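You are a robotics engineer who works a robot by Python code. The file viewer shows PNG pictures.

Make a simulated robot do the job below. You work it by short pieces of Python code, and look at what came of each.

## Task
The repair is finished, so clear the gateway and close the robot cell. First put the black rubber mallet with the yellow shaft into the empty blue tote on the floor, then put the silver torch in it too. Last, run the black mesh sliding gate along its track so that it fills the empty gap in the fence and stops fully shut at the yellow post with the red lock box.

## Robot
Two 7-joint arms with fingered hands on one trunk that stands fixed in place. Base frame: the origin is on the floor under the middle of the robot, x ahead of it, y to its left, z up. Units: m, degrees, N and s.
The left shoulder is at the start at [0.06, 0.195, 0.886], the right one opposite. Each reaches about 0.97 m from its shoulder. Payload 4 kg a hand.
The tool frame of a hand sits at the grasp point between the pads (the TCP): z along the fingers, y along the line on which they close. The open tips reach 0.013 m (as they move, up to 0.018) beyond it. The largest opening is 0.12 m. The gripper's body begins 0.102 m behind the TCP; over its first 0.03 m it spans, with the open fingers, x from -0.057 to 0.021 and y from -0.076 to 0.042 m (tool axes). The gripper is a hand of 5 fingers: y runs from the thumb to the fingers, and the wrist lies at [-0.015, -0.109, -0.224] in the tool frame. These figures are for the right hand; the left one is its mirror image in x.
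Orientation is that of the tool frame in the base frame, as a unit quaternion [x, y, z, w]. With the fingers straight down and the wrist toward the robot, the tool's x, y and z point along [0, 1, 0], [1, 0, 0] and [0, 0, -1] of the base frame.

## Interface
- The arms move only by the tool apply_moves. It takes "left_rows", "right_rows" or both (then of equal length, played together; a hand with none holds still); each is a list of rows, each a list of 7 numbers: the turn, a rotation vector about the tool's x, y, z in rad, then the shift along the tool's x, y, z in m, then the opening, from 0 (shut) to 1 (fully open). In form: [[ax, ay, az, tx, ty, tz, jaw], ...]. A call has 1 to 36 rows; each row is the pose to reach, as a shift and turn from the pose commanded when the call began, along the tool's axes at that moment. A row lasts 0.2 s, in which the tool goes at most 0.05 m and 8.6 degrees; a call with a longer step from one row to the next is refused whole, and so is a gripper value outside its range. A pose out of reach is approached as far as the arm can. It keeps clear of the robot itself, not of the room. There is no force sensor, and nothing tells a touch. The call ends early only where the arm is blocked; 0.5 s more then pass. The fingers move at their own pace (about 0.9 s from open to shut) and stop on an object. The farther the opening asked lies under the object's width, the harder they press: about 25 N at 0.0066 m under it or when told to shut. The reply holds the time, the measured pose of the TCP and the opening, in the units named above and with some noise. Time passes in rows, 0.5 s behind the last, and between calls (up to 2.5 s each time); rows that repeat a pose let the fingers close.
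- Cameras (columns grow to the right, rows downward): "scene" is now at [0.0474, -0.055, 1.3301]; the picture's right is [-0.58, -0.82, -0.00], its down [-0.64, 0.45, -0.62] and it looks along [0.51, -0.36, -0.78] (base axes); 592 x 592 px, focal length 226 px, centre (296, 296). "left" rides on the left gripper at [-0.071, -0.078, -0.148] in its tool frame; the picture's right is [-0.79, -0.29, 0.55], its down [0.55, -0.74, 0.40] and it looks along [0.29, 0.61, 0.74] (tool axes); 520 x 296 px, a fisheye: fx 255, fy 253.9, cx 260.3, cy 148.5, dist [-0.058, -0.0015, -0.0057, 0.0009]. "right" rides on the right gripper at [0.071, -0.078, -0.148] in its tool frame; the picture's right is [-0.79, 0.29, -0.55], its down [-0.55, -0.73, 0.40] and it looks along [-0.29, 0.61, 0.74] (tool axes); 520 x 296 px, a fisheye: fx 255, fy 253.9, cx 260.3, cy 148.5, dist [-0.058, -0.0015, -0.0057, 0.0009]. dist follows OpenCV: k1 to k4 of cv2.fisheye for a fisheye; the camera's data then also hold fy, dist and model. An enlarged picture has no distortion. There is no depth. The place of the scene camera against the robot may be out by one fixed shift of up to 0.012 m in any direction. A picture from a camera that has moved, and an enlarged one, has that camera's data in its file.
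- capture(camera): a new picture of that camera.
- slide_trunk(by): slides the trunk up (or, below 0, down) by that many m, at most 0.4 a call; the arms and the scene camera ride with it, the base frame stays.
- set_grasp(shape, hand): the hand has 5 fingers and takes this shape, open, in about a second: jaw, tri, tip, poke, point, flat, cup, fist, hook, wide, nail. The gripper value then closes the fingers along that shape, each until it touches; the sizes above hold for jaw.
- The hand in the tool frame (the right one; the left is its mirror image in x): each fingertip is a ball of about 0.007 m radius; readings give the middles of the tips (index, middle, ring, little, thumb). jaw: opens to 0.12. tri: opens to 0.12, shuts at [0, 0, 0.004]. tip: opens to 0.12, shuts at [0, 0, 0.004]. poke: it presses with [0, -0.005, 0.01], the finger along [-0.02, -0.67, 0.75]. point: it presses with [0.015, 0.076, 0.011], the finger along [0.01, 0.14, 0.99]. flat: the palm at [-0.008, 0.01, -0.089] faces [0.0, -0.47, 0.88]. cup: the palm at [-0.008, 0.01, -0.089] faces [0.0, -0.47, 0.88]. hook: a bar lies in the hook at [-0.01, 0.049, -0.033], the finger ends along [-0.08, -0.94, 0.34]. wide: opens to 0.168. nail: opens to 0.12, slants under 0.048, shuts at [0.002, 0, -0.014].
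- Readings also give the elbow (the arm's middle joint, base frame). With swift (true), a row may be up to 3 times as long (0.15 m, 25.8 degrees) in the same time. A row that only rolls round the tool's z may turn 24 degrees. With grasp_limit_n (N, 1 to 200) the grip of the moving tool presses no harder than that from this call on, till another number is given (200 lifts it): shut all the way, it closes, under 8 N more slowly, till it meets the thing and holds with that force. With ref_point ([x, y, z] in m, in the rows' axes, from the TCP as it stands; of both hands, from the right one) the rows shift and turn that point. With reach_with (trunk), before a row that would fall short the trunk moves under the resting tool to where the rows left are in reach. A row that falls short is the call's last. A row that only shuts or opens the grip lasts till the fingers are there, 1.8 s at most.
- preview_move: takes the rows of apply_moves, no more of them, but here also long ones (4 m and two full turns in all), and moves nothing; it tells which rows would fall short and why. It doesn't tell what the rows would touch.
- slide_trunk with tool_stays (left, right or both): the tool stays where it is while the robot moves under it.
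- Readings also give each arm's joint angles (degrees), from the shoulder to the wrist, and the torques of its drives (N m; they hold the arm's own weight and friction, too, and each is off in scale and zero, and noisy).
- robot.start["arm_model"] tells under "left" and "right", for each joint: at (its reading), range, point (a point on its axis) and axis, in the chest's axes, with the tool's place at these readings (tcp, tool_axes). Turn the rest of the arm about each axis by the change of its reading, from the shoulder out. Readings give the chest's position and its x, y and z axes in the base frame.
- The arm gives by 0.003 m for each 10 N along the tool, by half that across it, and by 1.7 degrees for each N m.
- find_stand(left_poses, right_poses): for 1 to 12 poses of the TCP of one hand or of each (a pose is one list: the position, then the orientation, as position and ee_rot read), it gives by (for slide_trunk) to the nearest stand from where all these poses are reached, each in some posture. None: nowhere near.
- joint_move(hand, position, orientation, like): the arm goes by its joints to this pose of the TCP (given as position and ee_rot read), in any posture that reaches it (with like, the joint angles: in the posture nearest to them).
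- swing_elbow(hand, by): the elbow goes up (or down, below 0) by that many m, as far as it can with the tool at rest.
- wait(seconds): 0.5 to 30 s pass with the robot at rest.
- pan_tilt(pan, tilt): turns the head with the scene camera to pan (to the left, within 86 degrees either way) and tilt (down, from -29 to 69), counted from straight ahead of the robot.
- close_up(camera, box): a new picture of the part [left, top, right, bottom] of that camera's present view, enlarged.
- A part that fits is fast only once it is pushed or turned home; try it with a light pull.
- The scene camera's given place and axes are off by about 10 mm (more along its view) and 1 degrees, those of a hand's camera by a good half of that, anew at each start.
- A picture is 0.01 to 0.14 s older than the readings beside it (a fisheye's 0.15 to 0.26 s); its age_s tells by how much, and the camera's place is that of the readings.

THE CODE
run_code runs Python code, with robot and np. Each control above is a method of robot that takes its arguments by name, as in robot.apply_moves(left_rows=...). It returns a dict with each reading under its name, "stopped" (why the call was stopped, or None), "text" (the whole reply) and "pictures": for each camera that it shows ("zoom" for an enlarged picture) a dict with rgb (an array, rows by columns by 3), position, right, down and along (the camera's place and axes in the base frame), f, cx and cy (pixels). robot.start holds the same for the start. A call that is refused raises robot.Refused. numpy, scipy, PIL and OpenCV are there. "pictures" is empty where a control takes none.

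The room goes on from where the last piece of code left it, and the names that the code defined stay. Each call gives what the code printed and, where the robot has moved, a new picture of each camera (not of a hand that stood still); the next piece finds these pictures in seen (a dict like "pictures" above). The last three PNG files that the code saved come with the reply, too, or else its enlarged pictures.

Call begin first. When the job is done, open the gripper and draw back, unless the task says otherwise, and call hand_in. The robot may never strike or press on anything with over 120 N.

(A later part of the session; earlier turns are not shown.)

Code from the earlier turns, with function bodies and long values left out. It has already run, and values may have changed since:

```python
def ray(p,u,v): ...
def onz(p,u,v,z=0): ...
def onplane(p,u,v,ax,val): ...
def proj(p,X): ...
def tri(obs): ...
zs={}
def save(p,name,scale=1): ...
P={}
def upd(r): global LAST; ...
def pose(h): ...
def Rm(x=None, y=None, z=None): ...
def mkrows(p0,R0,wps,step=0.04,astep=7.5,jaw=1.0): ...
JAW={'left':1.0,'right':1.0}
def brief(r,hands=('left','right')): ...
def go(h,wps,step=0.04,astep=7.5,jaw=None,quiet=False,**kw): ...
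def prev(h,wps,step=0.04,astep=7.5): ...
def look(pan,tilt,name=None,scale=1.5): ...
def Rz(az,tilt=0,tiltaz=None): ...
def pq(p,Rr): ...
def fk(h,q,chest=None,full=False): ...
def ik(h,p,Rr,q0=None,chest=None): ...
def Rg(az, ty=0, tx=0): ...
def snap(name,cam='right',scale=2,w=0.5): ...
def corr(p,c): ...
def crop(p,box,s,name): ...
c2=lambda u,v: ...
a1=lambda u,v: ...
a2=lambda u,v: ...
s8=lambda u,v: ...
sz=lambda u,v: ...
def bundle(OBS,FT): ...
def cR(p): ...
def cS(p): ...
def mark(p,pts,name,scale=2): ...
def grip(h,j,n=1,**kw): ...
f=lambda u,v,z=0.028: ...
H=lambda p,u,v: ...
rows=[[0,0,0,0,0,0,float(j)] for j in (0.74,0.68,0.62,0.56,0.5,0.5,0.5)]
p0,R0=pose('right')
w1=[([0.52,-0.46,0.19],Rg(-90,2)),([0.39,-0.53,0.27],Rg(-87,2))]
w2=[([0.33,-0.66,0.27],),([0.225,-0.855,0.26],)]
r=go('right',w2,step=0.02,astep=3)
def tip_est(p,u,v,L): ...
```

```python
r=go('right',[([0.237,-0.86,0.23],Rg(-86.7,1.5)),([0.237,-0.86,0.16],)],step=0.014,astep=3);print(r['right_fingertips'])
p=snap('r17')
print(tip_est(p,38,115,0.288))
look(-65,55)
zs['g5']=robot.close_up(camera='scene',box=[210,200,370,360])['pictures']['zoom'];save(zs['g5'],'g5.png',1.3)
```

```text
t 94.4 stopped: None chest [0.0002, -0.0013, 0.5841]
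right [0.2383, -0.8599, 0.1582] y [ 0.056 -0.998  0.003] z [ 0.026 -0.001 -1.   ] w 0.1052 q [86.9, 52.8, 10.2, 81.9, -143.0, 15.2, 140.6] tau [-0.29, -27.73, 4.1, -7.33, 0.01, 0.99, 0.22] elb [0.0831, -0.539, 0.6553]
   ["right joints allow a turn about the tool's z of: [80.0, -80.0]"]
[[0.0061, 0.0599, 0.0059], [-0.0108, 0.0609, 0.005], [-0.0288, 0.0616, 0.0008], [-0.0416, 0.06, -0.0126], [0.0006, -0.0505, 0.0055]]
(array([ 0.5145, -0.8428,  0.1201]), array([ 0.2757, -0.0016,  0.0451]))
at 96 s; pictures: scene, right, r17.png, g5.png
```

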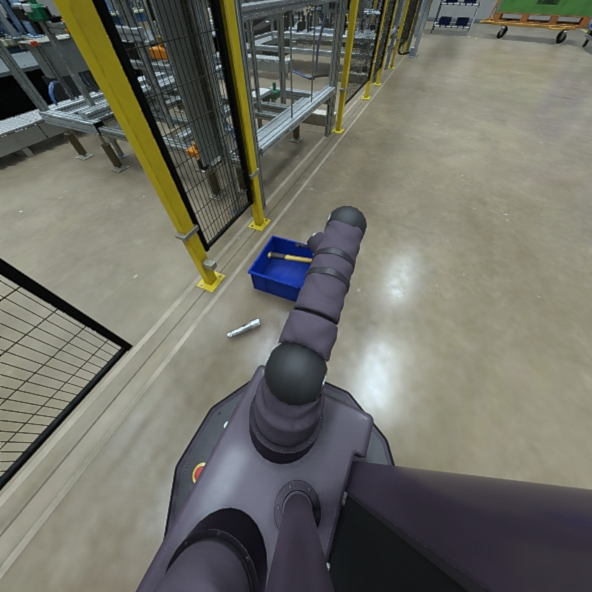

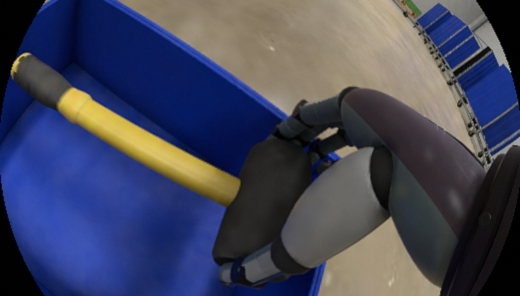

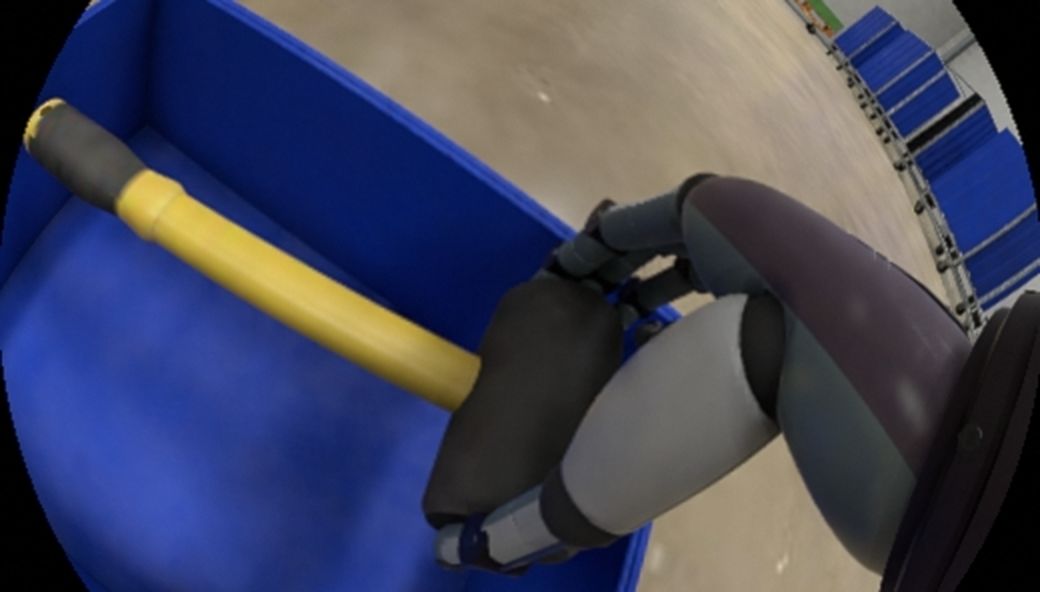

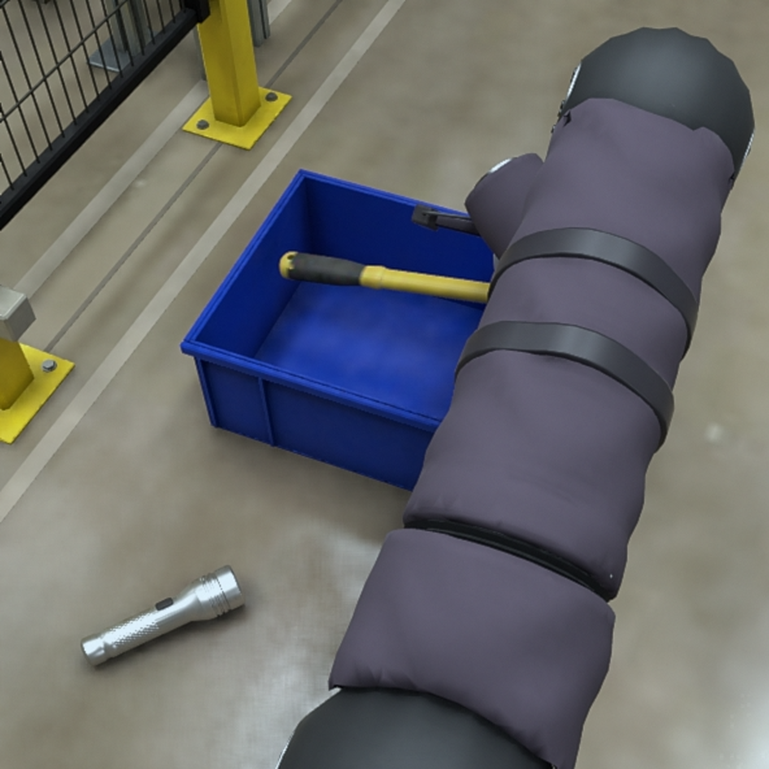

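```python
r=go('right',[([0.238,-0.86,0.065],Rg(-86.7,2))],step=0.012,astep=3)
snap('r18')
r=go('right',[([0.238,-0.86,0.038],Rg(-86.7,2))],step=0.005,astep=3);print(r['right_fingertips'])
p=snap('r19')
print(tip_est(p,38,115,0.288))
zs['g6']=robot.close_up(camera='scene',box=[210,200,370,360])['pictures']['zoom'];save(zs['g6'],'g6.png',1.3)
```

```text
t 98.4 stopped: None chest [0.0002, -0.0013, 0.5841]
right [0.2363, -0.8603, 0.066] y [ 0.056 -0.998 -0.001] z [ 0.038  0.003 -0.999] w 0.1049 q [89.1, 67.8, 14.4, 68.7, -146.6, 16.6, 138.6] tau [-0.52, -27.37, 4.63, -6.15, -0.04, 0.98, 0.27] elb [0.0728, -0.548, 0.5615]
   ["right joints allow a turn about the tool's z of: [60.0, -70.0]"]
t 100.9 stopped: None chest [0.0001, -0.0012, 0.5862]
right [0.2399, -0.8602, 0.038] y [ 0.058 -0.998 -0.003] z [ 0.034  0.005 -0.999] w 0.1049 q [87.7, 73.0, 13.3, 62.5, -146.3, 15.5, 138.5] tau [-0.65, -26.77, 4.63, -5.75, -0.02, 0.8, 0.08] elb [0.0832, -0.5426, 0.5329]
   ["right joints allow a turn about the tool's z of: [60.0, -60.0]"]
[[0.0062, 0.0588, 0.0061], [-0.0108, 0.0609, 0.005], [-0.0285, 0.0607, 0.0012], [-0.043, 0.0608, -0.0144], [-0.0003, -0.0504, 0.0064]]
(array([ 0.5166, -0.8435,  0.0041]), array([ 0.2758, -0.001 ,  0.0444]))
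at 101 s; pictures: scene, right, r18.png, r19.png, g6.png
```

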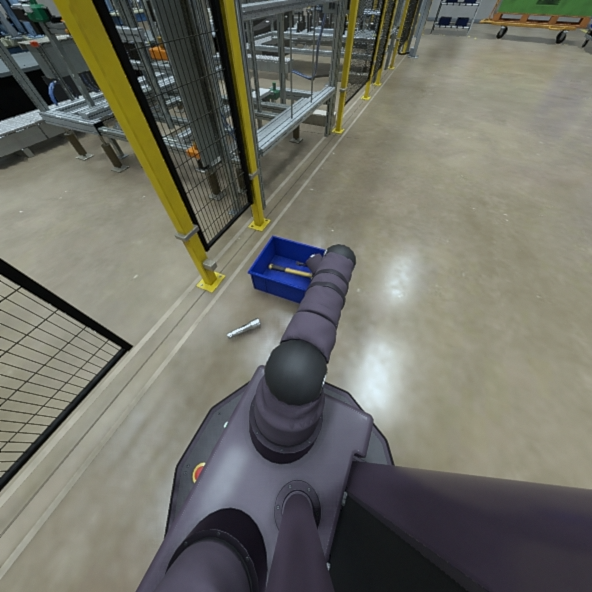

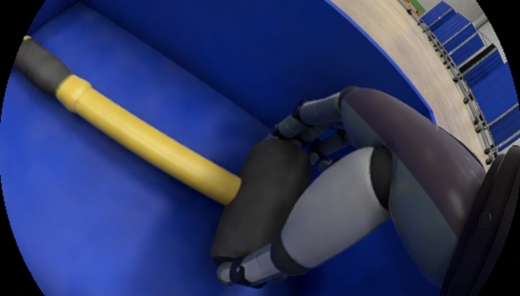

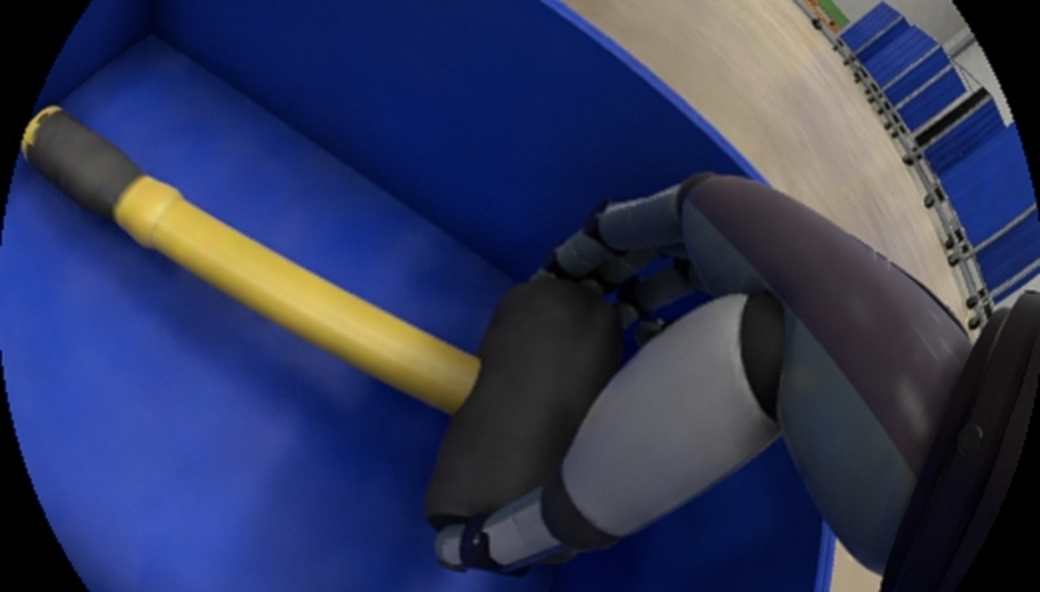

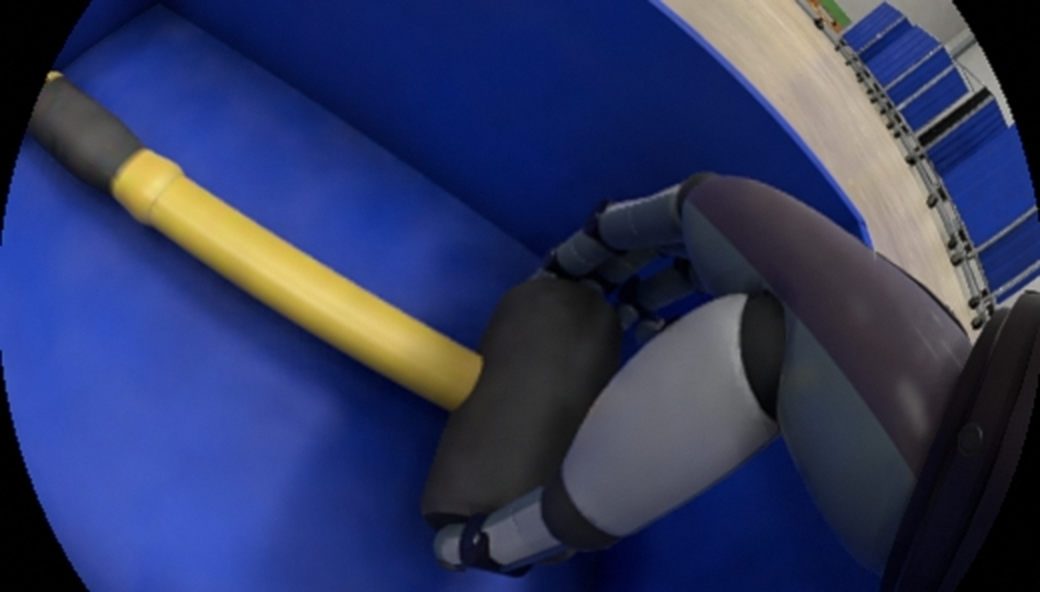

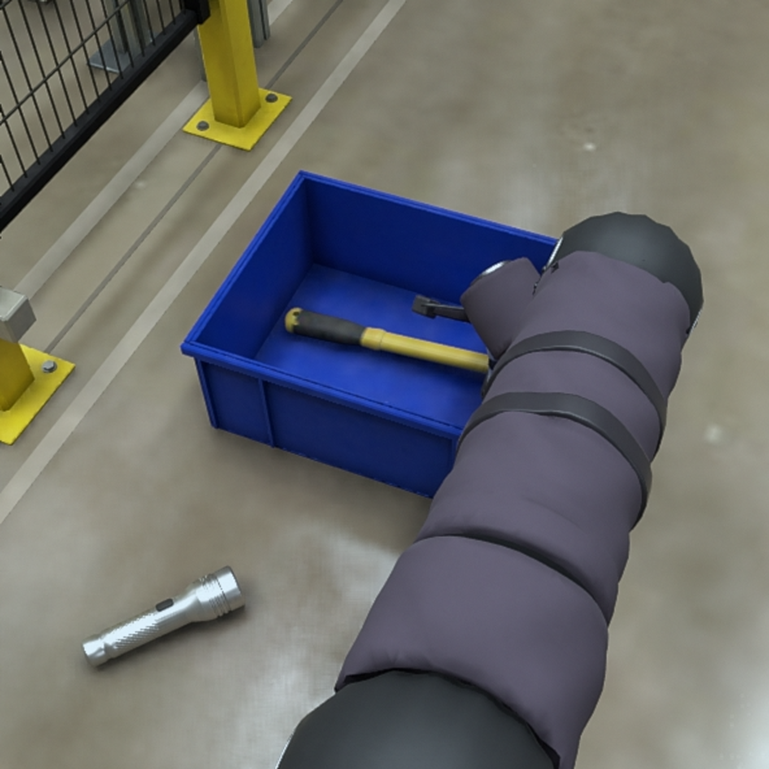

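```python
r=go('right',[([0.239,-0.86,0.0355],Rg(-86.7,2))],step=0.005,astep=3)
rows=[[0,0,0,0,0,0,float(j)] for j in (0.56,0.6,0.64,0.68,0.72,0.77,0.77)]
r=upd(robot.apply_moves(right_rows=rows));JAW['right']=0.77;brief(r,('right',));print(r['right_fingertips'])
snap('r20')
r=go('right',[([0.241,-0.86,0.10],Rg(-86.7,2)),([0.245,-0.85,0.28],)],step=0.02)
r=go('right',[([0.30,-0.72,0.33],Rg(-87,0))])
snap('t3')
```

```text
t 101.9 stopped: None chest [0.0008, -0.0017, 0.5869]
right [0.2396, -0.8604, 0.0377] y [ 0.06  -0.998  0.001] z [ 0.034  0.001 -0.999] w 0.1048 q [88.0, 73.0, 13.7, 62.7, -147.0, 15.7, 138.7] tau [0.42, -24.14, 2.89, -5.5, 0.11, 0.97, 0.14] elb [0.0816, -0.5432, 0.5313]
   ["right joints allow a turn about the tool's z of: [50.0, -60.0]"]
t 104.7 stopped: None chest [0.0008, -0.0018, 0.5868]
right [0.2388, -0.8608, 0.0358] y [ 0.06  -0.998 -0.001] z [ 0.03   0.003 -1.   ] w 0.1299 q [87.7, 73.2, 13.2, 62.3, -146.2, 15.6, 138.3] tau [-0.87, -24.5, 2.86, -5.65, 0.03, 0.71, 0.14] elb [0.085, -0.5425, 0.5299]
   ["right joints allow a turn about the tool's z of: [50.0, -60.0]"]
[[0.0058, 0.0721, 0.0022], [-0.0109, 0.071, 0.0017], [-0.0284, 0.0723, -0.0019], [-0.0432, 0.072, -0.0199], [0.0003, -0.0706, -0.001]]
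t 108.5 stopped: None chest [0.0008, -0.0017, 0.5871]
right [0.2442, -0.8512, 0.2788] y [ 0.058 -0.998  0.007] z [ 0.036 -0.005 -0.999] w 0.1299 q [80.8, 35.5, 3.3, 93.9, -132.1, 10.1, 136.0] tau [-1.12, -23.45, 1.38, -6.25, 0.16, 0.61, 0.08] elb [0.0998, -0.5052, 0.7573]
   ["right joints allow a turn about the tool's z of: [100.0, -100.0]"]
t 109.9 stopped: None chest [0.0009, -0.0015, 0.5871]
right [0.3008, -0.7171, 0.3298] y [ 0.052 -0.999  0.   ] z [ 0.  0. -1.] w 0.1299 q [71.4, 20.1, 6.5, 119.0, -124.4, 24.5, 136.5] tau [-1.75, -19.52, 1.99, -4.96, -0.18, 0.64, 0.07] elb [0.1146, -0.4408, 0.8351]
   ["right joints allow a turn about the tool's z of: [150.0, -350.0]"]
at 110 s; pictures: scene, right, r20.png, t3.png
```

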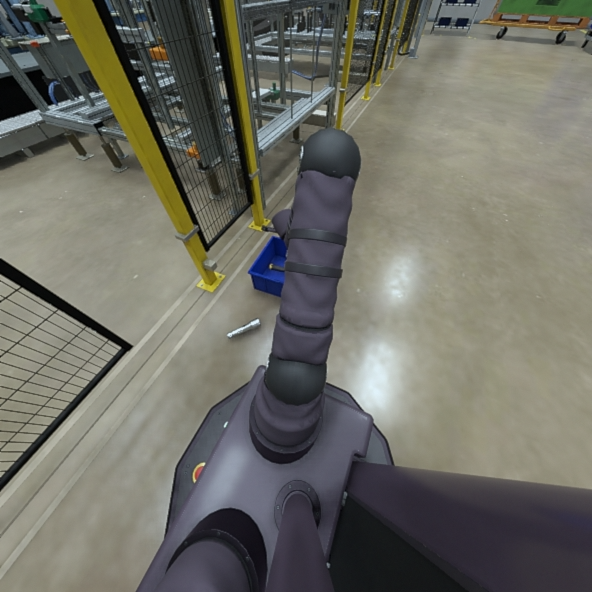

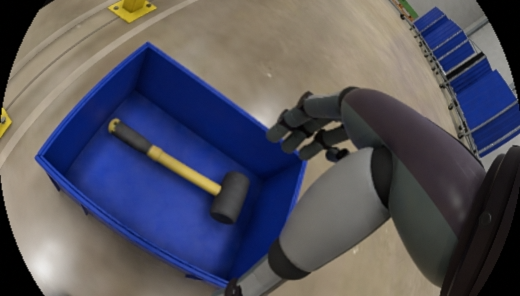

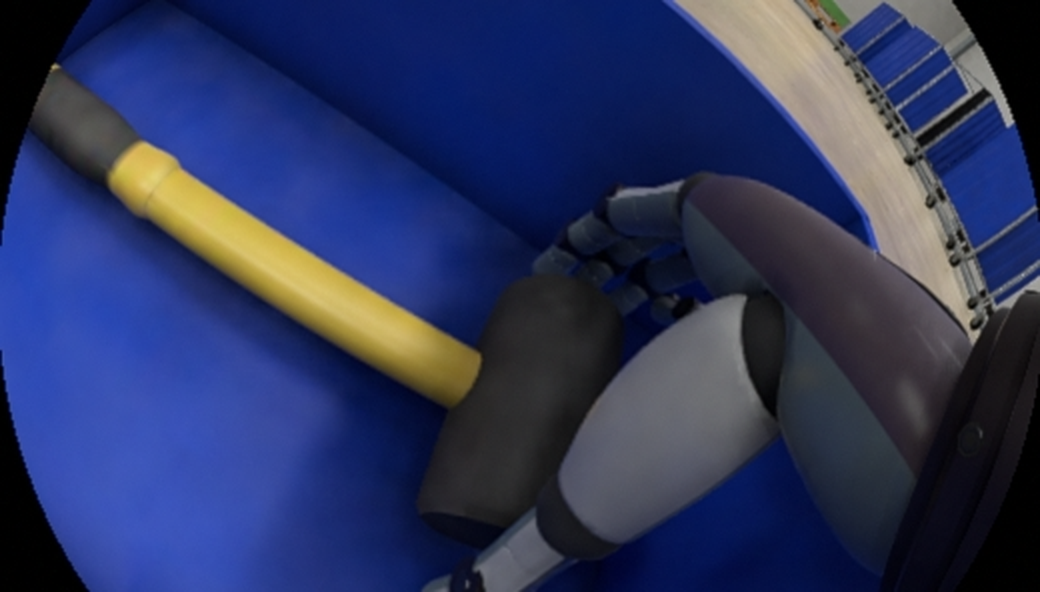

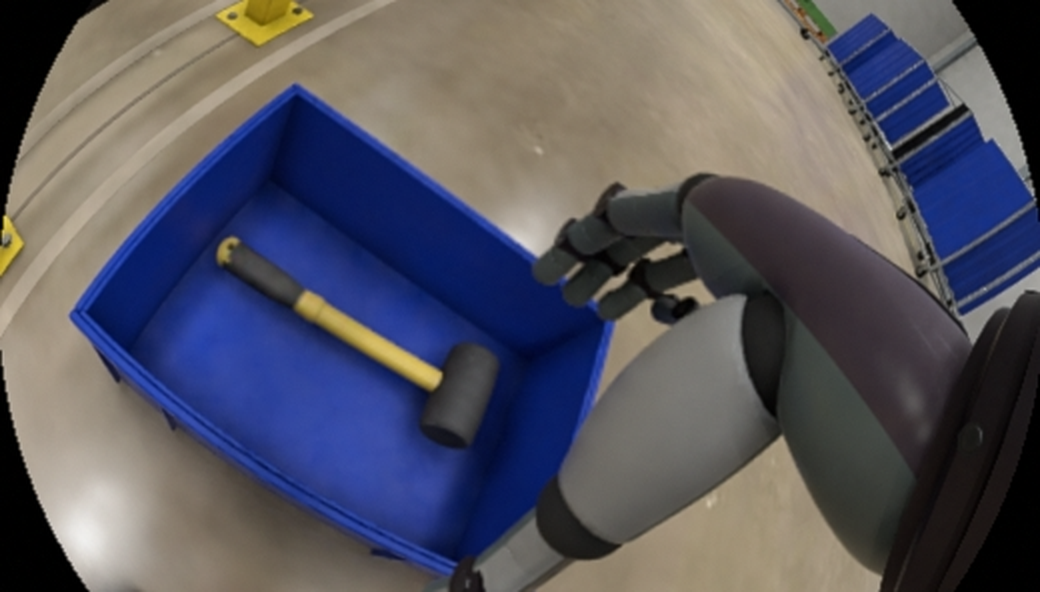

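```python
r=upd(robot.set_grasp(shape='jaw',hand='right'));JAW['right']=1.0
p=cR(P['r15'])
tl,hd=onz(*H(p,152,568),0.016),onz(*H(p,338,516),0.021);print(tl,hd,np.degrees(np.arctan2(*(tl-hd)[1::-1])),np.linalg.norm(tl-hd))
wps=[([0.42,-0.52,0.27],Rg(-60,4)),([0.42,-0.47,0.13],Rg(-39,6))]
prev('right',wps+[([0.445,-0.435,0.1],),([0.445,-0.435,0.02],)])
r=go('right',wps,step=0.035)
snap('r21')
```

```text
[ 0.4944 -0.3673  0.016 ] [ 0.3878 -0.5001  0.021 ] 51.22056188901149 0.17034432266005117
14 right hand would fall short: row 10, 11, 12, 13, 14 (row 10: joint 5 at its end (1 is at the shoulder); short by 0.032 m and 5.0 degrees; another posture of the arm reaches the last pose; with reach_with the robot looks for a place from which the rows are in reach)
right fingertips at the last pose, as now bent (base frame): [[0.501, -0.475, 0.016], [0.491, -0.489, 0.015], [0.481, -0.501, 0.018], [0.471, -0.516, 0.034], [0.394, -0.395, 0.019]]
t 114.5 stopped: None chest [-0.0005, -0.0, 0.5864]
right [0.4216, -0.4837, 0.1594] y [ 0.719 -0.695  0.   ] z [ 0.065  0.067 -0.996] w 0.1124 q [110.7, 91.8, 63.3, 126.2, -164.2, 62.9, 83.4] tau [-0.84, -12.88, 10.14, 6.24, -1.42, -0.35, 0.06] elb [-0.0317, -0.5062, 0.4419]
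   ['right hand out of reach, approached as far as the arm can: row 11 (row 11: joint 5 at its end (1 is at the shoulder); short by 0.003 m and 0.0 degrees)', "right joints allow a turn about the tool's z of: [100.0, -330.0]"]
at 115 s; pictures: scene, right, r21.png
```

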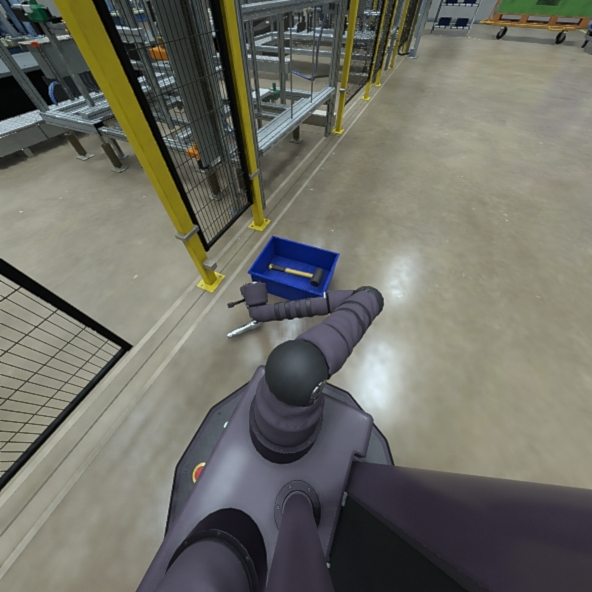

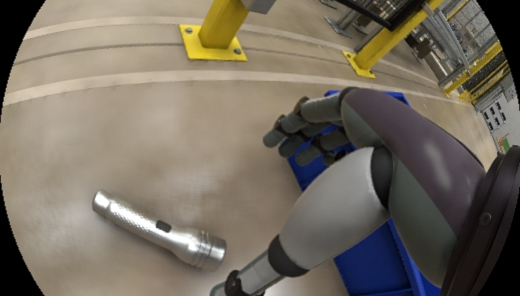

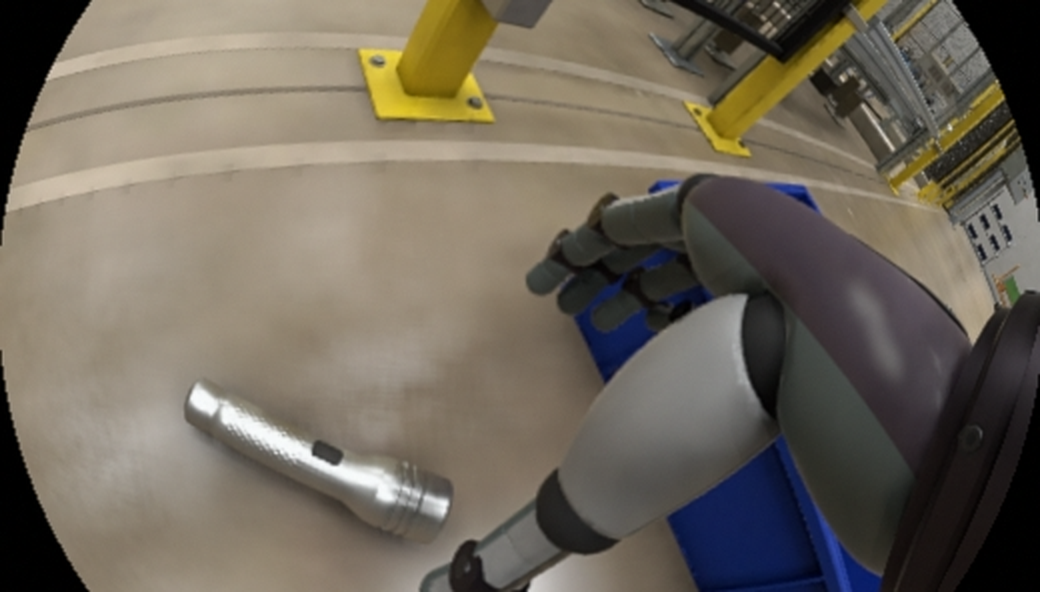

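```python
p=cR(P['r21'])
zs['k1']=robot.close_up(camera='right',box=[80,150,240,296])['pictures']['zoom'];save(zs['k1'],'k1.png',1.5)
print('tail',onz(*H(p,190,400),0.015),'head',onz(*H(p,447,512),0.021),'switch',tri([H(p,327,452),H(cR(P['r15']),245,538),(cS(zs['f8']),393/1.5,551/1.5)]))
print('body',onz(*H(p,283,427),0.017),onz(*H(p,262,463),0.017),'head',onz(*H(p,424,470),0.021),onz(*H(p,400,539),0.021))
for cz in (0.586,0.68):
  for q0 in ([40,50,10,100,10,-50,-20],[40,50,10,100,-120,50,150]):
    print(cz,[ik('right',np.array(pp),RR,q0=q0,chest=[0,0,cz]) for pp,RR in (([0.445,-0.435,0.02],Rg(-39,6)),([0.45,-0.47,0.33],Rg(-39,6)),([0.38,-0.78,0.025],Rg(-87,6)))])
```

```text
tail [ 0.4936 -0.3663  0.015 ] head [ 0.3923 -0.502   0.021 ] switch (array([ 0.4428, -0.4412,  0.0381]), [0.002, 0.0004, 0.0017])
body [ 0.4673 -0.4213  0.017 ] [ 0.4488 -0.4026  0.017 ] head [ 0.4216 -0.4976  0.021 ] [ 0.3856 -0.4676  0.021 ]
0.586 [(array([ 44.5,  68.3,   5.5, 104.3,  10.5, -43.5, -20.9]), 0.0, 0.0), (array([ 15.9,  19.5, -17.5, 123.4,  36.6, -13. , -34.3]), 0.0, 0.0), (array([ 76.2,  76.9,  28.2,  49.1,  72. , -25.9, -82.6]), 0.0, 0.0)]
0.586 [(array([ 103.2,  105. ,   58.4,  105.8, -164. ,   51.6,   74.1]), 0.015, 6.9), (array([  77.4,   21.4,   30.8,  133.2, -164. ,   23.2,  143.9]), 0.0, 0.0), (array([  73. ,   73.4,    7.9,   68.4, -143.8,   23.8,  151.4]), 0.0, 0.0)]
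0.68 [(array([ 47. ,  83.1,   5.1,  88.3,   6.1, -41.9, -20.2]), 0.0, 0.0), (array([ 35.3,  33.1,   0.7, 121.8,  23.1, -26.4, -25.5]), 0.0, 0.0), (array([  75.9,  102.2,   60.1,   16.2,   64.6,  -23. , -113.8]), 0.0002, 0.0)]
0.68 [(array([ 102.4,  118. ,   62. ,   87.4, -164. ,   40.2,   61.5]), 0.019, 9.3), (array([  86.5,   44.7,   38.8,  129.3, -164. ,   38.4,  128.8]), 0.0, 0.0), (array([  70.3,   92.8,    3. ,   42.4, -136.1,   16.8,  146.7]), 0.0, 0.0)]
at 117 s; pictures: k1.png
```

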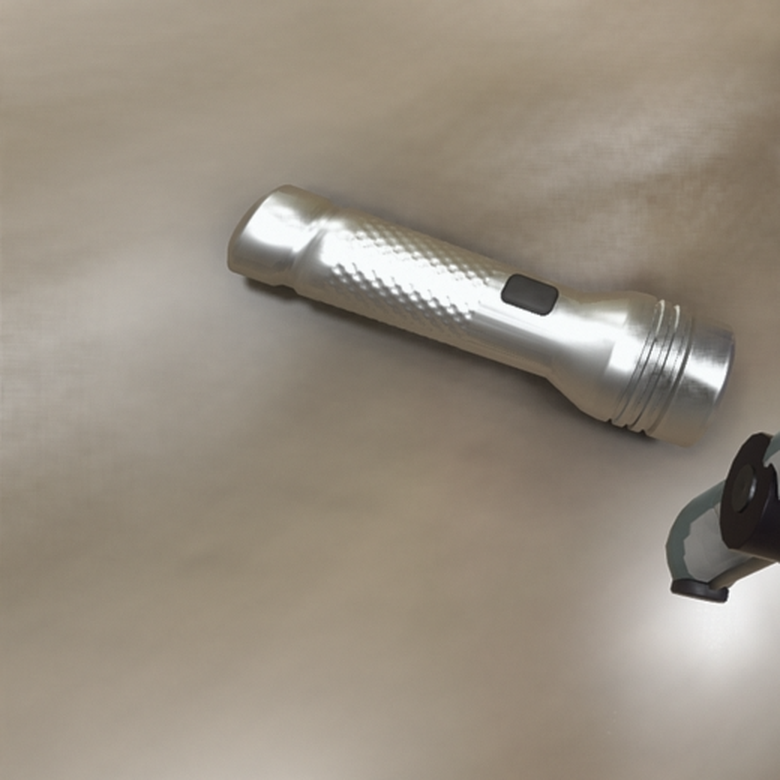

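```python
k1=cR(zs['k1']);f=lambda u,v,z:onz(k1,u/1.5-.5,v/1.5-.5,z)
a,b=f(345,205,.016),f(315,300,.016);c,d=f(555,288,.019),f(535,372,.019);e,g=f(700,315,.022),f(665,438,.022)
for m,n in((a,b),(c,d),(e,g)):print((m+n)/2,np.linalg.norm(m-n))
print(f(235,235,.016),f(733,370,.022))
wps=[([0.44,-0.50,0.28],Rg(-55,5)),([0.46,-0.50,0.42],Rg(-55,5))]
r=prev('right',wps)
if 'every row is in reach' in r['text']: r=go('right',wps)
```

```text
[ 0.4792 -0.3877  0.016 ] 0.03150623917532839
[ 0.4324 -0.4459  0.019 ] 0.02853798812051416
[ 0.4004 -0.4881  0.022 ] 0.043644977549646476
[ 0.4915 -0.3638  0.016 ] [ 0.3946 -0.507   0.022 ]
8 every row is in reach
right fingertips at the last pose, as now bent (base frame): [[0.503, -0.551, 0.417], [0.49, -0.561, 0.417], [0.476, -0.571, 0.42], [0.463, -0.582, 0.436], [0.421, -0.445, 0.421]]
t 121.1 stopped: None chest [0.0009, -0.0003, 0.5866]
right [0.459, -0.497, 0.4219] y [ 0.577 -0.817 -0.006] z [ 0.068  0.055 -0.996] w 0.1124 q [101.2, 74.6, 99.1, 134.6, -125.9, 90.5, 87.7] tau [-2.09, -15.24, 11.25, 0.75, -1.58, -0.02, 0.03] elb [0.0313, -0.5466, 0.5643]
   ["right joints allow a turn about the tool's z of: [90.0, -250.0]"]
at 121 s; pictures: scene, right
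```

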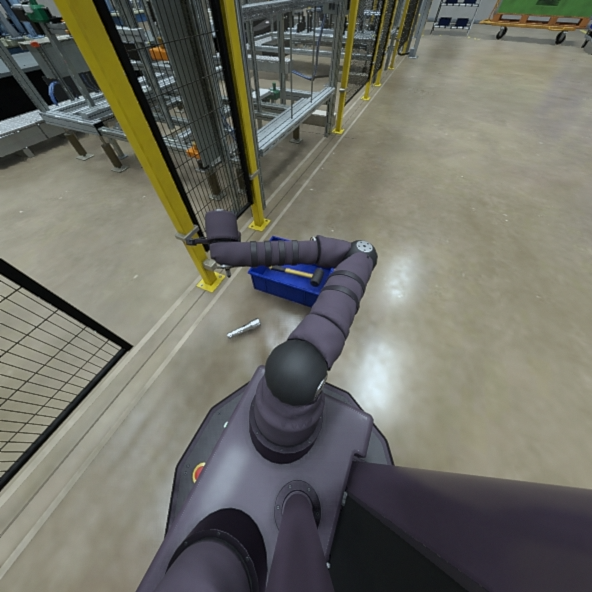

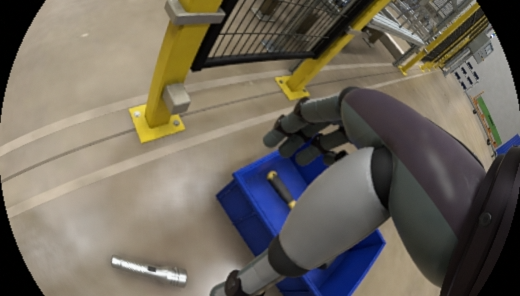

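```python
r=upd(robot.swing_elbow(hand='right',by=0.3));brief(r,('right',))
q0=np.array(LAST['right_joint angles'])
for tgt in ([0.42,-0.52,0.42],[0.45,-0.5,0.35]):
    q1=ik('right',np.array(tgt),Rg(-50,5),q0=[50,20,10,120,15,-20,-25])[0];print(q1)
    for s in np.linspace(0,1,7):
        a,b,pts=fk('right',q0+(q1-q0)*s,full=True);print(a.round(2),b.as_matrix()[:,2].round(2),pts[5].round(2))
```

```text
t 125.7 stopped: None chest [0.001, -0.0001, 0.5863]
right [0.4593, -0.4969, 0.4224] y [ 0.577 -0.817 -0.005] z [ 0.07   0.056 -0.996] w 0.1124 q [102.2, 16.7, 71.4, 135.5, -115.6, 35.9, 116.0] tau [-2.03, -11.02, 6.29, -4.45, -0.86, 0.2, 0.06] elb [0.07, -0.4204, 0.8593]
[  74.6    4.8   30.1  118.3  114.4  -12.1 -119.5]
[ 0.46 -0.5   0.42] [ 0.07  0.05 -1.  ] [ 0.37 -0.43  0.65]
[ 0.4  -0.48  0.39] [-0.15  0.28 -0.95] [ 0.35 -0.48  0.63]
[ 0.38 -0.46  0.38] [-0.13  0.44 -0.89] [ 0.32 -0.51  0.61]
[ 0.4  -0.45  0.38] [ 0.04  0.45 -0.89] [ 0.29 -0.5   0.6 ]
[ 0.42 -0.47  0.39] [ 0.19  0.31 -0.93] [ 0.28 -0.49  0.6 ]
[ 0.43 -0.51  0.4 ] [ 0.2   0.12 -0.97] [ 0.29 -0.46  0.61]
[ 0.42 -0.52  0.42] [ 0.07  0.05 -1.  ] [ 0.32 -0.46  0.64]
[ 42.1  16.2   6.1 116.6  77.1 -17.5 -75.3]
[ 0.46 -0.5   0.42] [ 0.07  0.05 -1.  ] [ 0.37 -0.43  0.65]
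[ 0.42 -0.47  0.38] [-0.11  0.29 -0.95] [ 0.37 -0.47  0.62]
[ 0.42 -0.44  0.36] [-0.11  0.45 -0.88] [ 0.35 -0.49  0.6 ]
[ 0.44 -0.43  0.36] [ 0.02  0.5  -0.87] [ 0.34 -0.5   0.58]
[ 0.46 -0.45  0.36] [ 0.16  0.4  -0.9 ] [ 0.33 -0.48  0.56]
[ 0.47 -0.48  0.35] [ 0.2   0.21 -0.96] [ 0.33 -0.46  0.56]
[ 0.45 -0.5   0.35] [ 0.07  0.06 -1.  ] [ 0.35 -0.44  0.57]
at 126 s; pictures: scene
```

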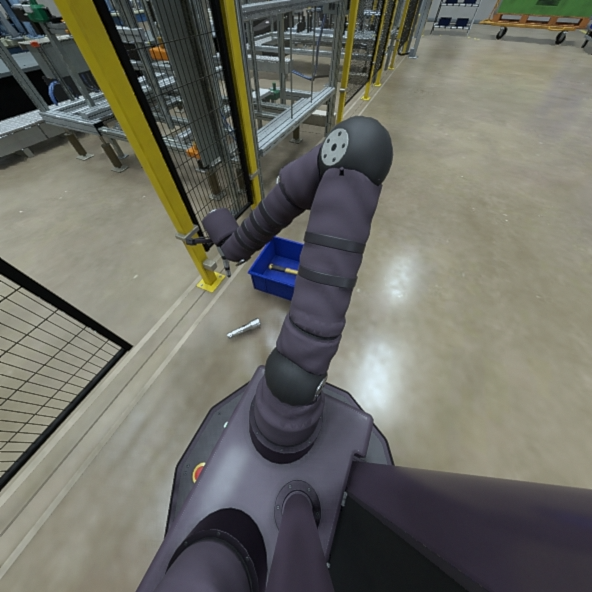

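```python
tgt=[0.45,-0.47,0.30];RR=Rg(-39,7)
q1=ik('right',np.array(tgt),RR,q0=[40,25,5,120,30,-25,-35])[0];print(q1)
for s in np.linspace(0,1,7): print(fk('right',q0+(q1-q0)*s)[0].round(2),end=' ')
r=upd(robot.joint_move(hand='right',position=tgt,orientation=[float(x) for x in RR.as_quat()],like=[float(x) for x in q1]));brief(r,('right',))
prev('right',[([0.452,-0.42,0.12],),([0.452,-0.42,0.02],),([0.452,-0.42,0.2],),([0.39,-0.78,0.26],Rg(-87,7)),([0.39,-0.78,0.03],)],step=0.05,astep=8.5)
```

```text
[ 35.7  22.5   2.3 122.9  35.7 -18.  -37.9]
[ 0.46 -0.5   0.42] [ 0.43 -0.46  0.38] [ 0.43 -0.43  0.35] [ 0.44 -0.41  0.34] [ 0.45 -0.41  0.32] [ 0.46 -0.43  0.31] [ 0.45 -0.47  0.3 ] t 131.8 stopped: None chest [0.0011, -0.0001, 0.5862]
right [0.45, -0.4702, 0.3004] y [ 0.776 -0.63   0.   ] z [ 0.08   0.098 -0.992] w 0.1124 q [32.9, 22.3, -0.5, 123.5, 33.3, -18.0, -34.5] tau [-3.22, -15.66, 2.3, -4.09, -0.44, -0.62, 0.04] elb [0.2027, -0.3873, 0.8497]
23 every row is in reach
right fingertips at the last pose, as now bent (base frame): [[0.4, -0.847, 0.027], [0.383, -0.849, 0.026], [0.366, -0.85, 0.028], [0.349, -0.852, 0.044], [0.386, -0.714, 0.03]]
at 132 s; pictures: scene, right
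```

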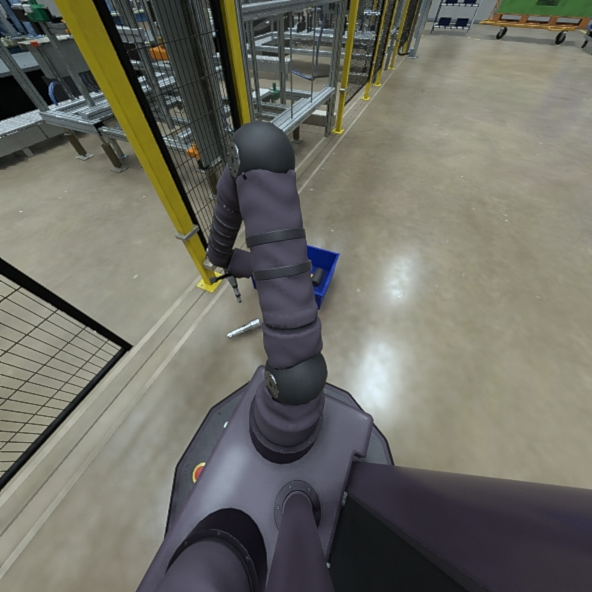

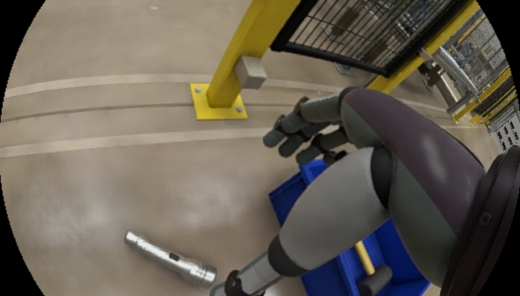

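```python
r=upd(robot.set_grasp(shape='tri',hand='right'));JAW['right']=1.0
wps=[([0.445,-0.431,0.15],Rg(-38.3,2),0.6),([0.445,-0.431,0.07],Rg(-38.3,2),0.6)]
r=prev('right',wps+[([0.445,-0.431,0.022],)])
assert 'every row is in reach' in r['text']
r=go('right',wps,step=0.03);print(r['right_fingertips'])
p=snap('r22')
tc=np.array([0.4425,-0.434,0.0185]);ta=np.array([np.cos(np.radians(51.7)),np.sin(np.radians(51.7)),-0.045])
mark(cR(p),[tc+ta*d for d in (-0.083,-0.04,0,0.04,0.083)],'r22.png')
```

```text
8 every row is in reach
right fingertips at the last pose, as now bent (base frame): [[0.502, -0.467, 0.017], [0.491, -0.48, 0.017], [0.42, -0.445, 0.08], [0.41, -0.454, 0.088], [0.392, -0.39, 0.021]]
t 137.1 stopped: None chest [0.0001, -0.0001, 0.5875]
right [0.4442, -0.4305, 0.0698] y [ 0.784 -0.621 -0.001] z [ 0.02   0.027 -0.999] w 0.0709 q [41.5, 60.8, 6.6, 110.6, 19.6, -44.2, -28.6] tau [-4.38, -18.76, 3.68, 0.08, -0.22, -0.77, 0.13] elb [0.3063, -0.443, 0.6453]
   ["right joints allow a turn about the tool's z of: [340.0, -60.0]"]
[[0.0081, 0.0423, 0.0051], [-0.0085, 0.0432, 0.0054], [-0.0241, -0.011, -0.0653], [-0.0373, -0.0093, -0.0733], [0.0, -0.0436, 0.0039]]
at 138 s; pictures: scene, right, r22.png
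```

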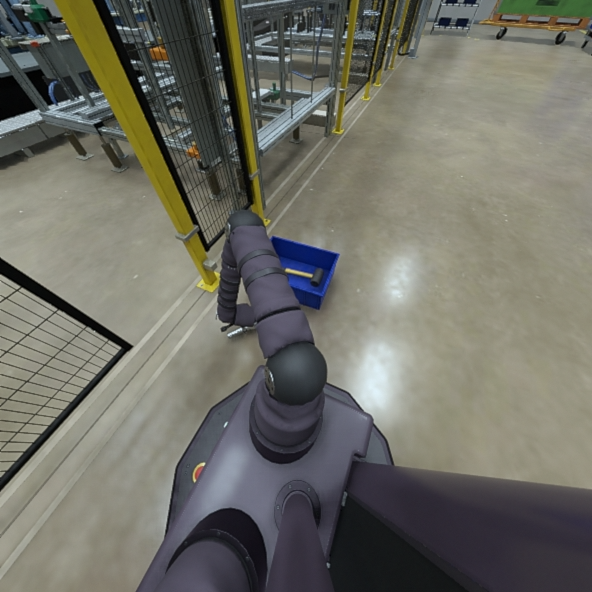

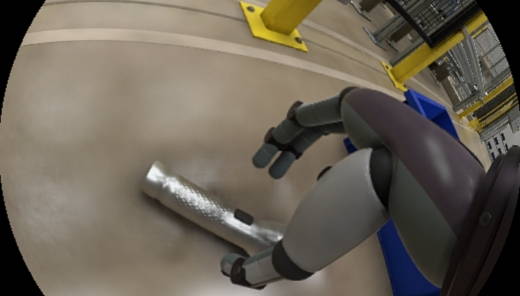

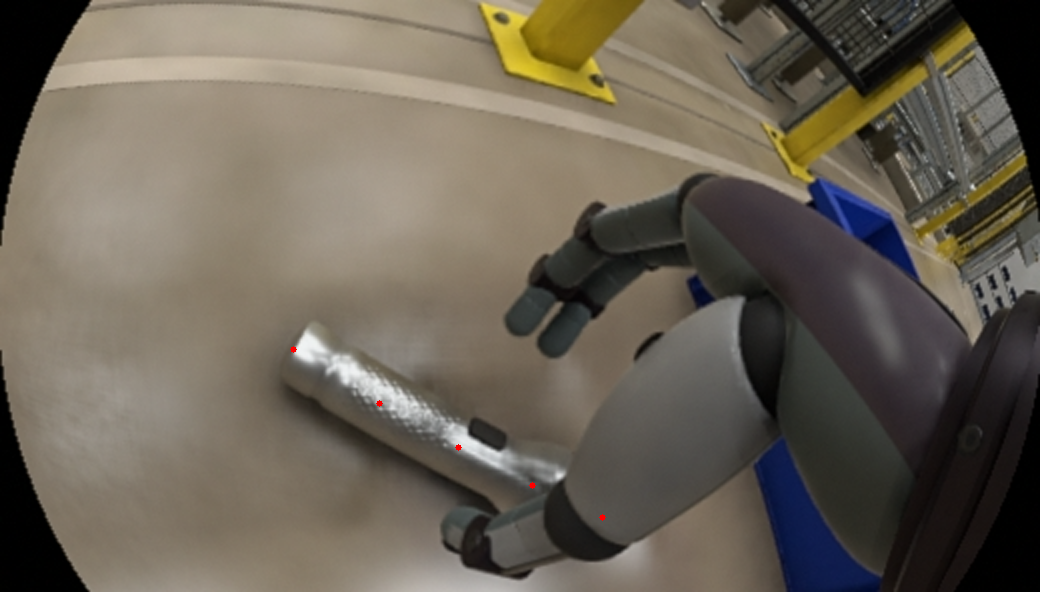

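```python
r=go('right',[([0.4435,-0.4325,0.0215],Rg(-38.3,2))],step=0.01)
snap('r23')
rows=[[0,0,0,0,0,0,float(j)] for j in (0.5,0.42,0.35,0.3,0.25,0.2,0.16,0.16,0.16)]
r=upd(robot.apply_moves(right_rows=rows,grasp_limit_n=14));JAW['right']=0.16;brief(r,('right',));print(r['right_fingertips'])
snap('r24')
p0,R0=pose('right')
r=go('right',[(p0+[0,0,0.035],)],step=0.007)
print(r['right_fingertips'])
snap('r25',w=1.0)
print(LAST['right_fingertips'],LAST['right_grip_width'])
```

```text
t 139.1 stopped: None chest [0.0002, -0.0001, 0.5875]
right [0.4438, -0.4341, 0.0212] y [ 0.784 -0.621 -0.001] z [ 0.02   0.027 -0.999] w 0.0709 q [42.9, 68.3, 5.9, 104.1, 16.5, -44.8, -27.5] tau [-4.64, -18.59, 3.16, 0.08, -0.28, -0.82, 0.15] elb [0.3143, -0.4449, 0.5987]
   ["right joints allow a turn about the tool's z of: [340.0, -60.0]"]
t 143.6 stopped: None chest [0.0002, -0.0002, 0.5875]
right [0.4439, -0.4342, 0.0209] y [ 0.784 -0.621 -0.001] z [ 0.02   0.027 -0.999] w 0.0271 q [42.9, 68.3, 5.9, 104.1, 16.5, -44.8, -27.4] tau [-5.24, -19.73, 3.76, 0.57, -0.22, -0.8, 0.14] elb [0.3114, -0.4426, 0.5986]
   ["right joints allow a turn about the tool's z of: [340.0, -60.0]"]
[[0.0084, 0.0214, 0.0039], [-0.0084, 0.0194, 0.003], [-0.0236, -0.006, -0.0773], [-0.038, -0.0069, -0.0841], [0.0009, -0.0188, 0.0029]]
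t 145.6 stopped: None chest [0.0002, -0.0002, 0.5875]
right [0.4445, -0.433, 0.056] y [ 0.784 -0.621 -0.001] z [ 0.02   0.027 -0.999] w 0.027 q [41.6, 62.9, 5.8, 108.8, 18.4, -44.2, -27.5] tau [-5.33, -20.73, 3.72, -0.06, -0.26, -0.93, 0.19] elb [0.3111, -0.4418, 0.634]
   ["right joints allow a turn about the tool's z of: [340.0, -60.0]"]
[[0.0084, 0.0214, 0.0039], [-0.0084, 0.0194, 0.003], [-0.0236, -0.006, -0.0773], [-0.038, -0.0069, -0.0841], [0.0009, -0.0188, 0.0029]]
[[0.0084, 0.0214, 0.0039], [-0.0084, 0.0194, 0.003], [-0.0236, -0.006, -0.0773], [-0.038, -0.0069, -0.0841], [0.0009, -0.0188, 0.0029]] 0.027
at 147 s; pictures: scene, right, r23.png, r24.png, r25.png
```

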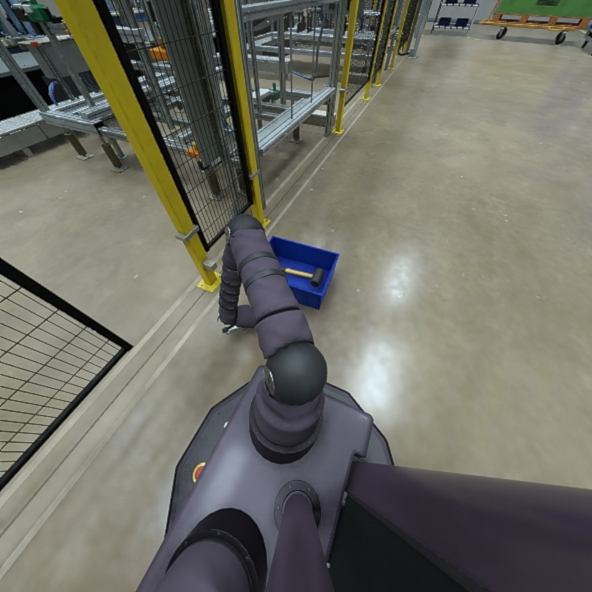

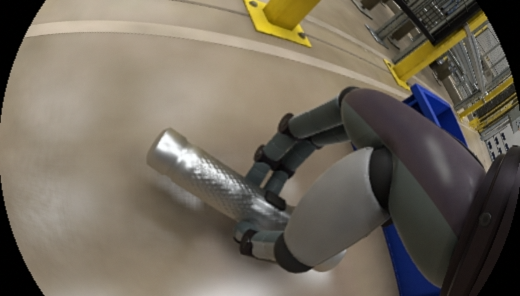

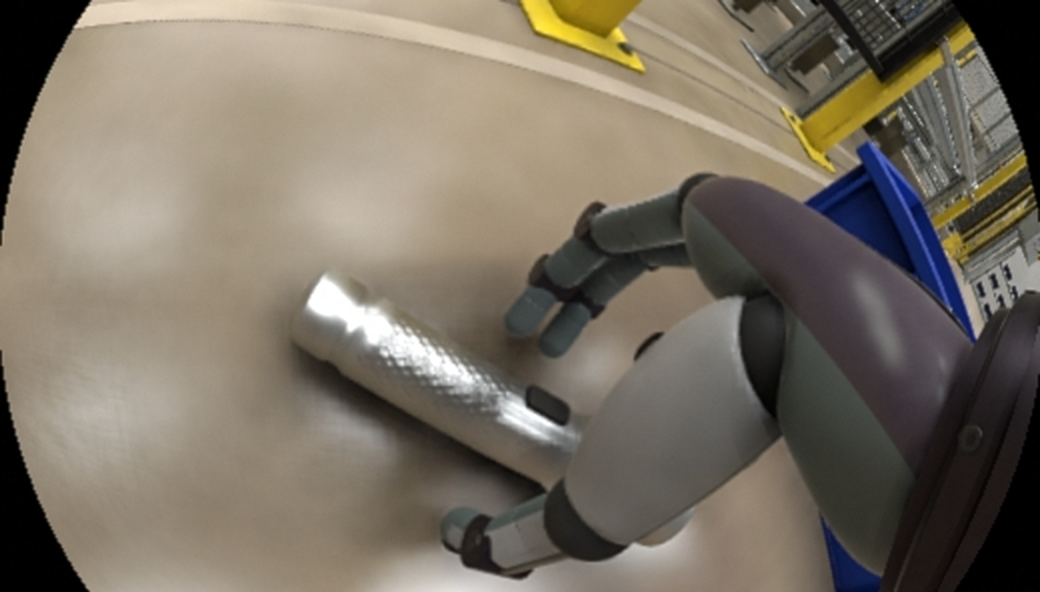

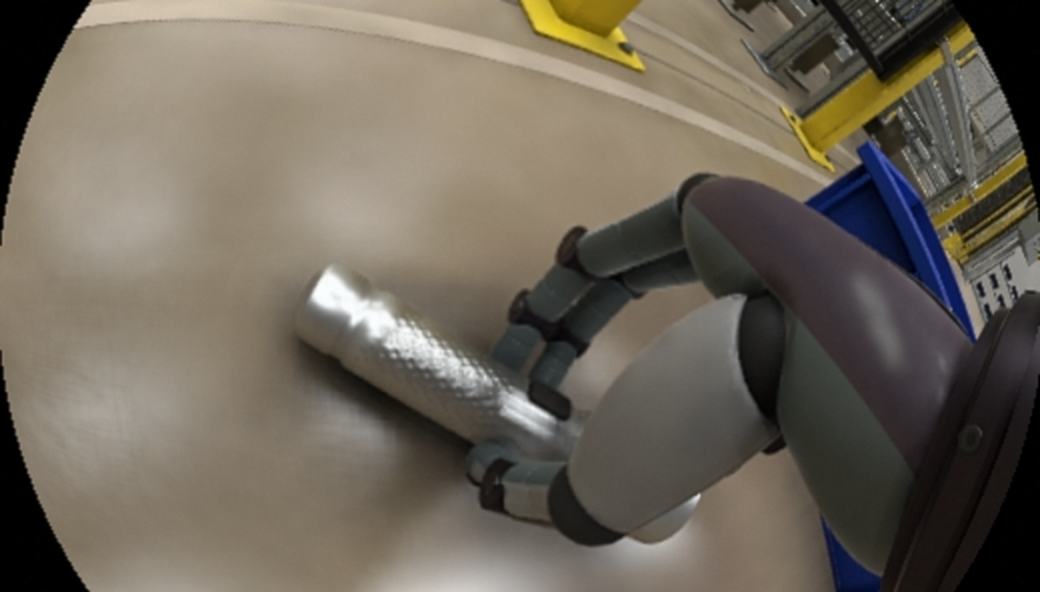

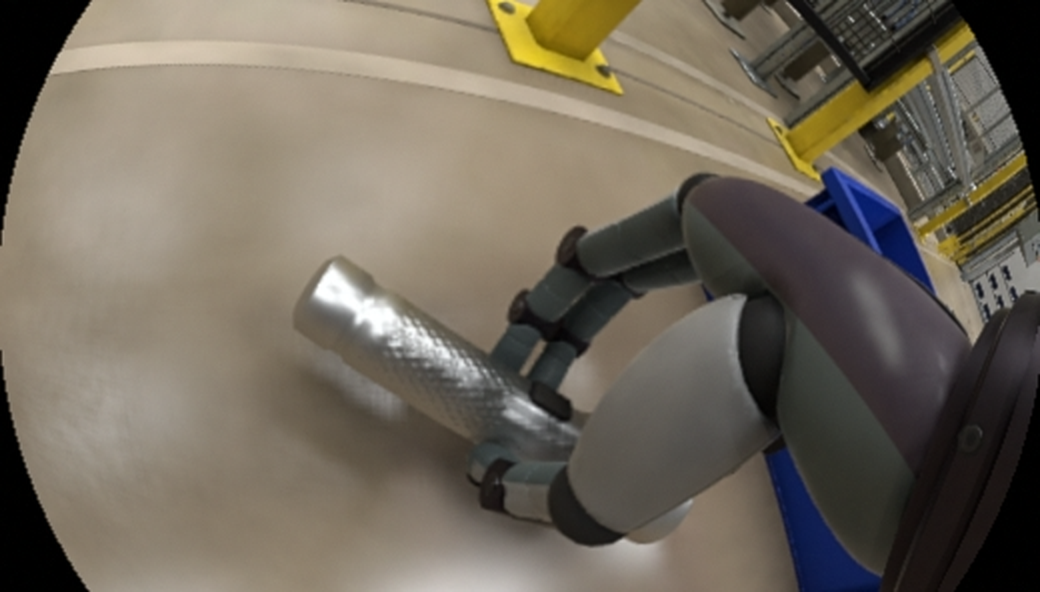

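```python
w1=[([0.445,-0.45,0.22],Rg(-45,2))]
w2=[([0.41,-0.66,0.24],Rg(-72,2)),([0.39,-0.782,0.21],Rg(-86.7,2))]
r=prev('right',w1+w2+[([0.39,-0.782,0.027],)])
assert 'every row is in reach' in r['text']
r=go('right',w1+w2,step=0.02,astep=3.5);print(r['right_fingertips'])
snap('r26')
```

```text
20 every row is in reach
right fingertips at the last pose, as now bent (base frame): [[0.402, -0.803, 0.025], [0.385, -0.803, 0.024], [0.364, -0.778, 0.106], [0.35, -0.778, 0.111], [0.391, -0.764, 0.025]]
t 152.6 stopped: None chest [0.0013, -0.0009, 0.5867]
right [0.3911, -0.7818, 0.2106] y [ 0.06  -0.998  0.003] z [ 0.032 -0.001 -0.999] w 0.0258 q [56.5, 47.4, -8.3, 71.5, 116.0, -18.0, -98.0] tau [-3.7, -24.72, 0.7, -7.15, 0.1, 0.31, 0.14] elb [0.2124, -0.4931, 0.7025]
   ["right joints allow a turn about the tool's z of: [80.0, -30.0]"]
[[0.0093, 0.0199, 0.0033], [-0.009, 0.0198, 0.0041], [-0.0236, -0.006, -0.0773], [-0.038, -0.0069, -0.0841], [0.0009, -0.0188, 0.0029]]
at 153 s; pictures: scene, right, r26.png
```

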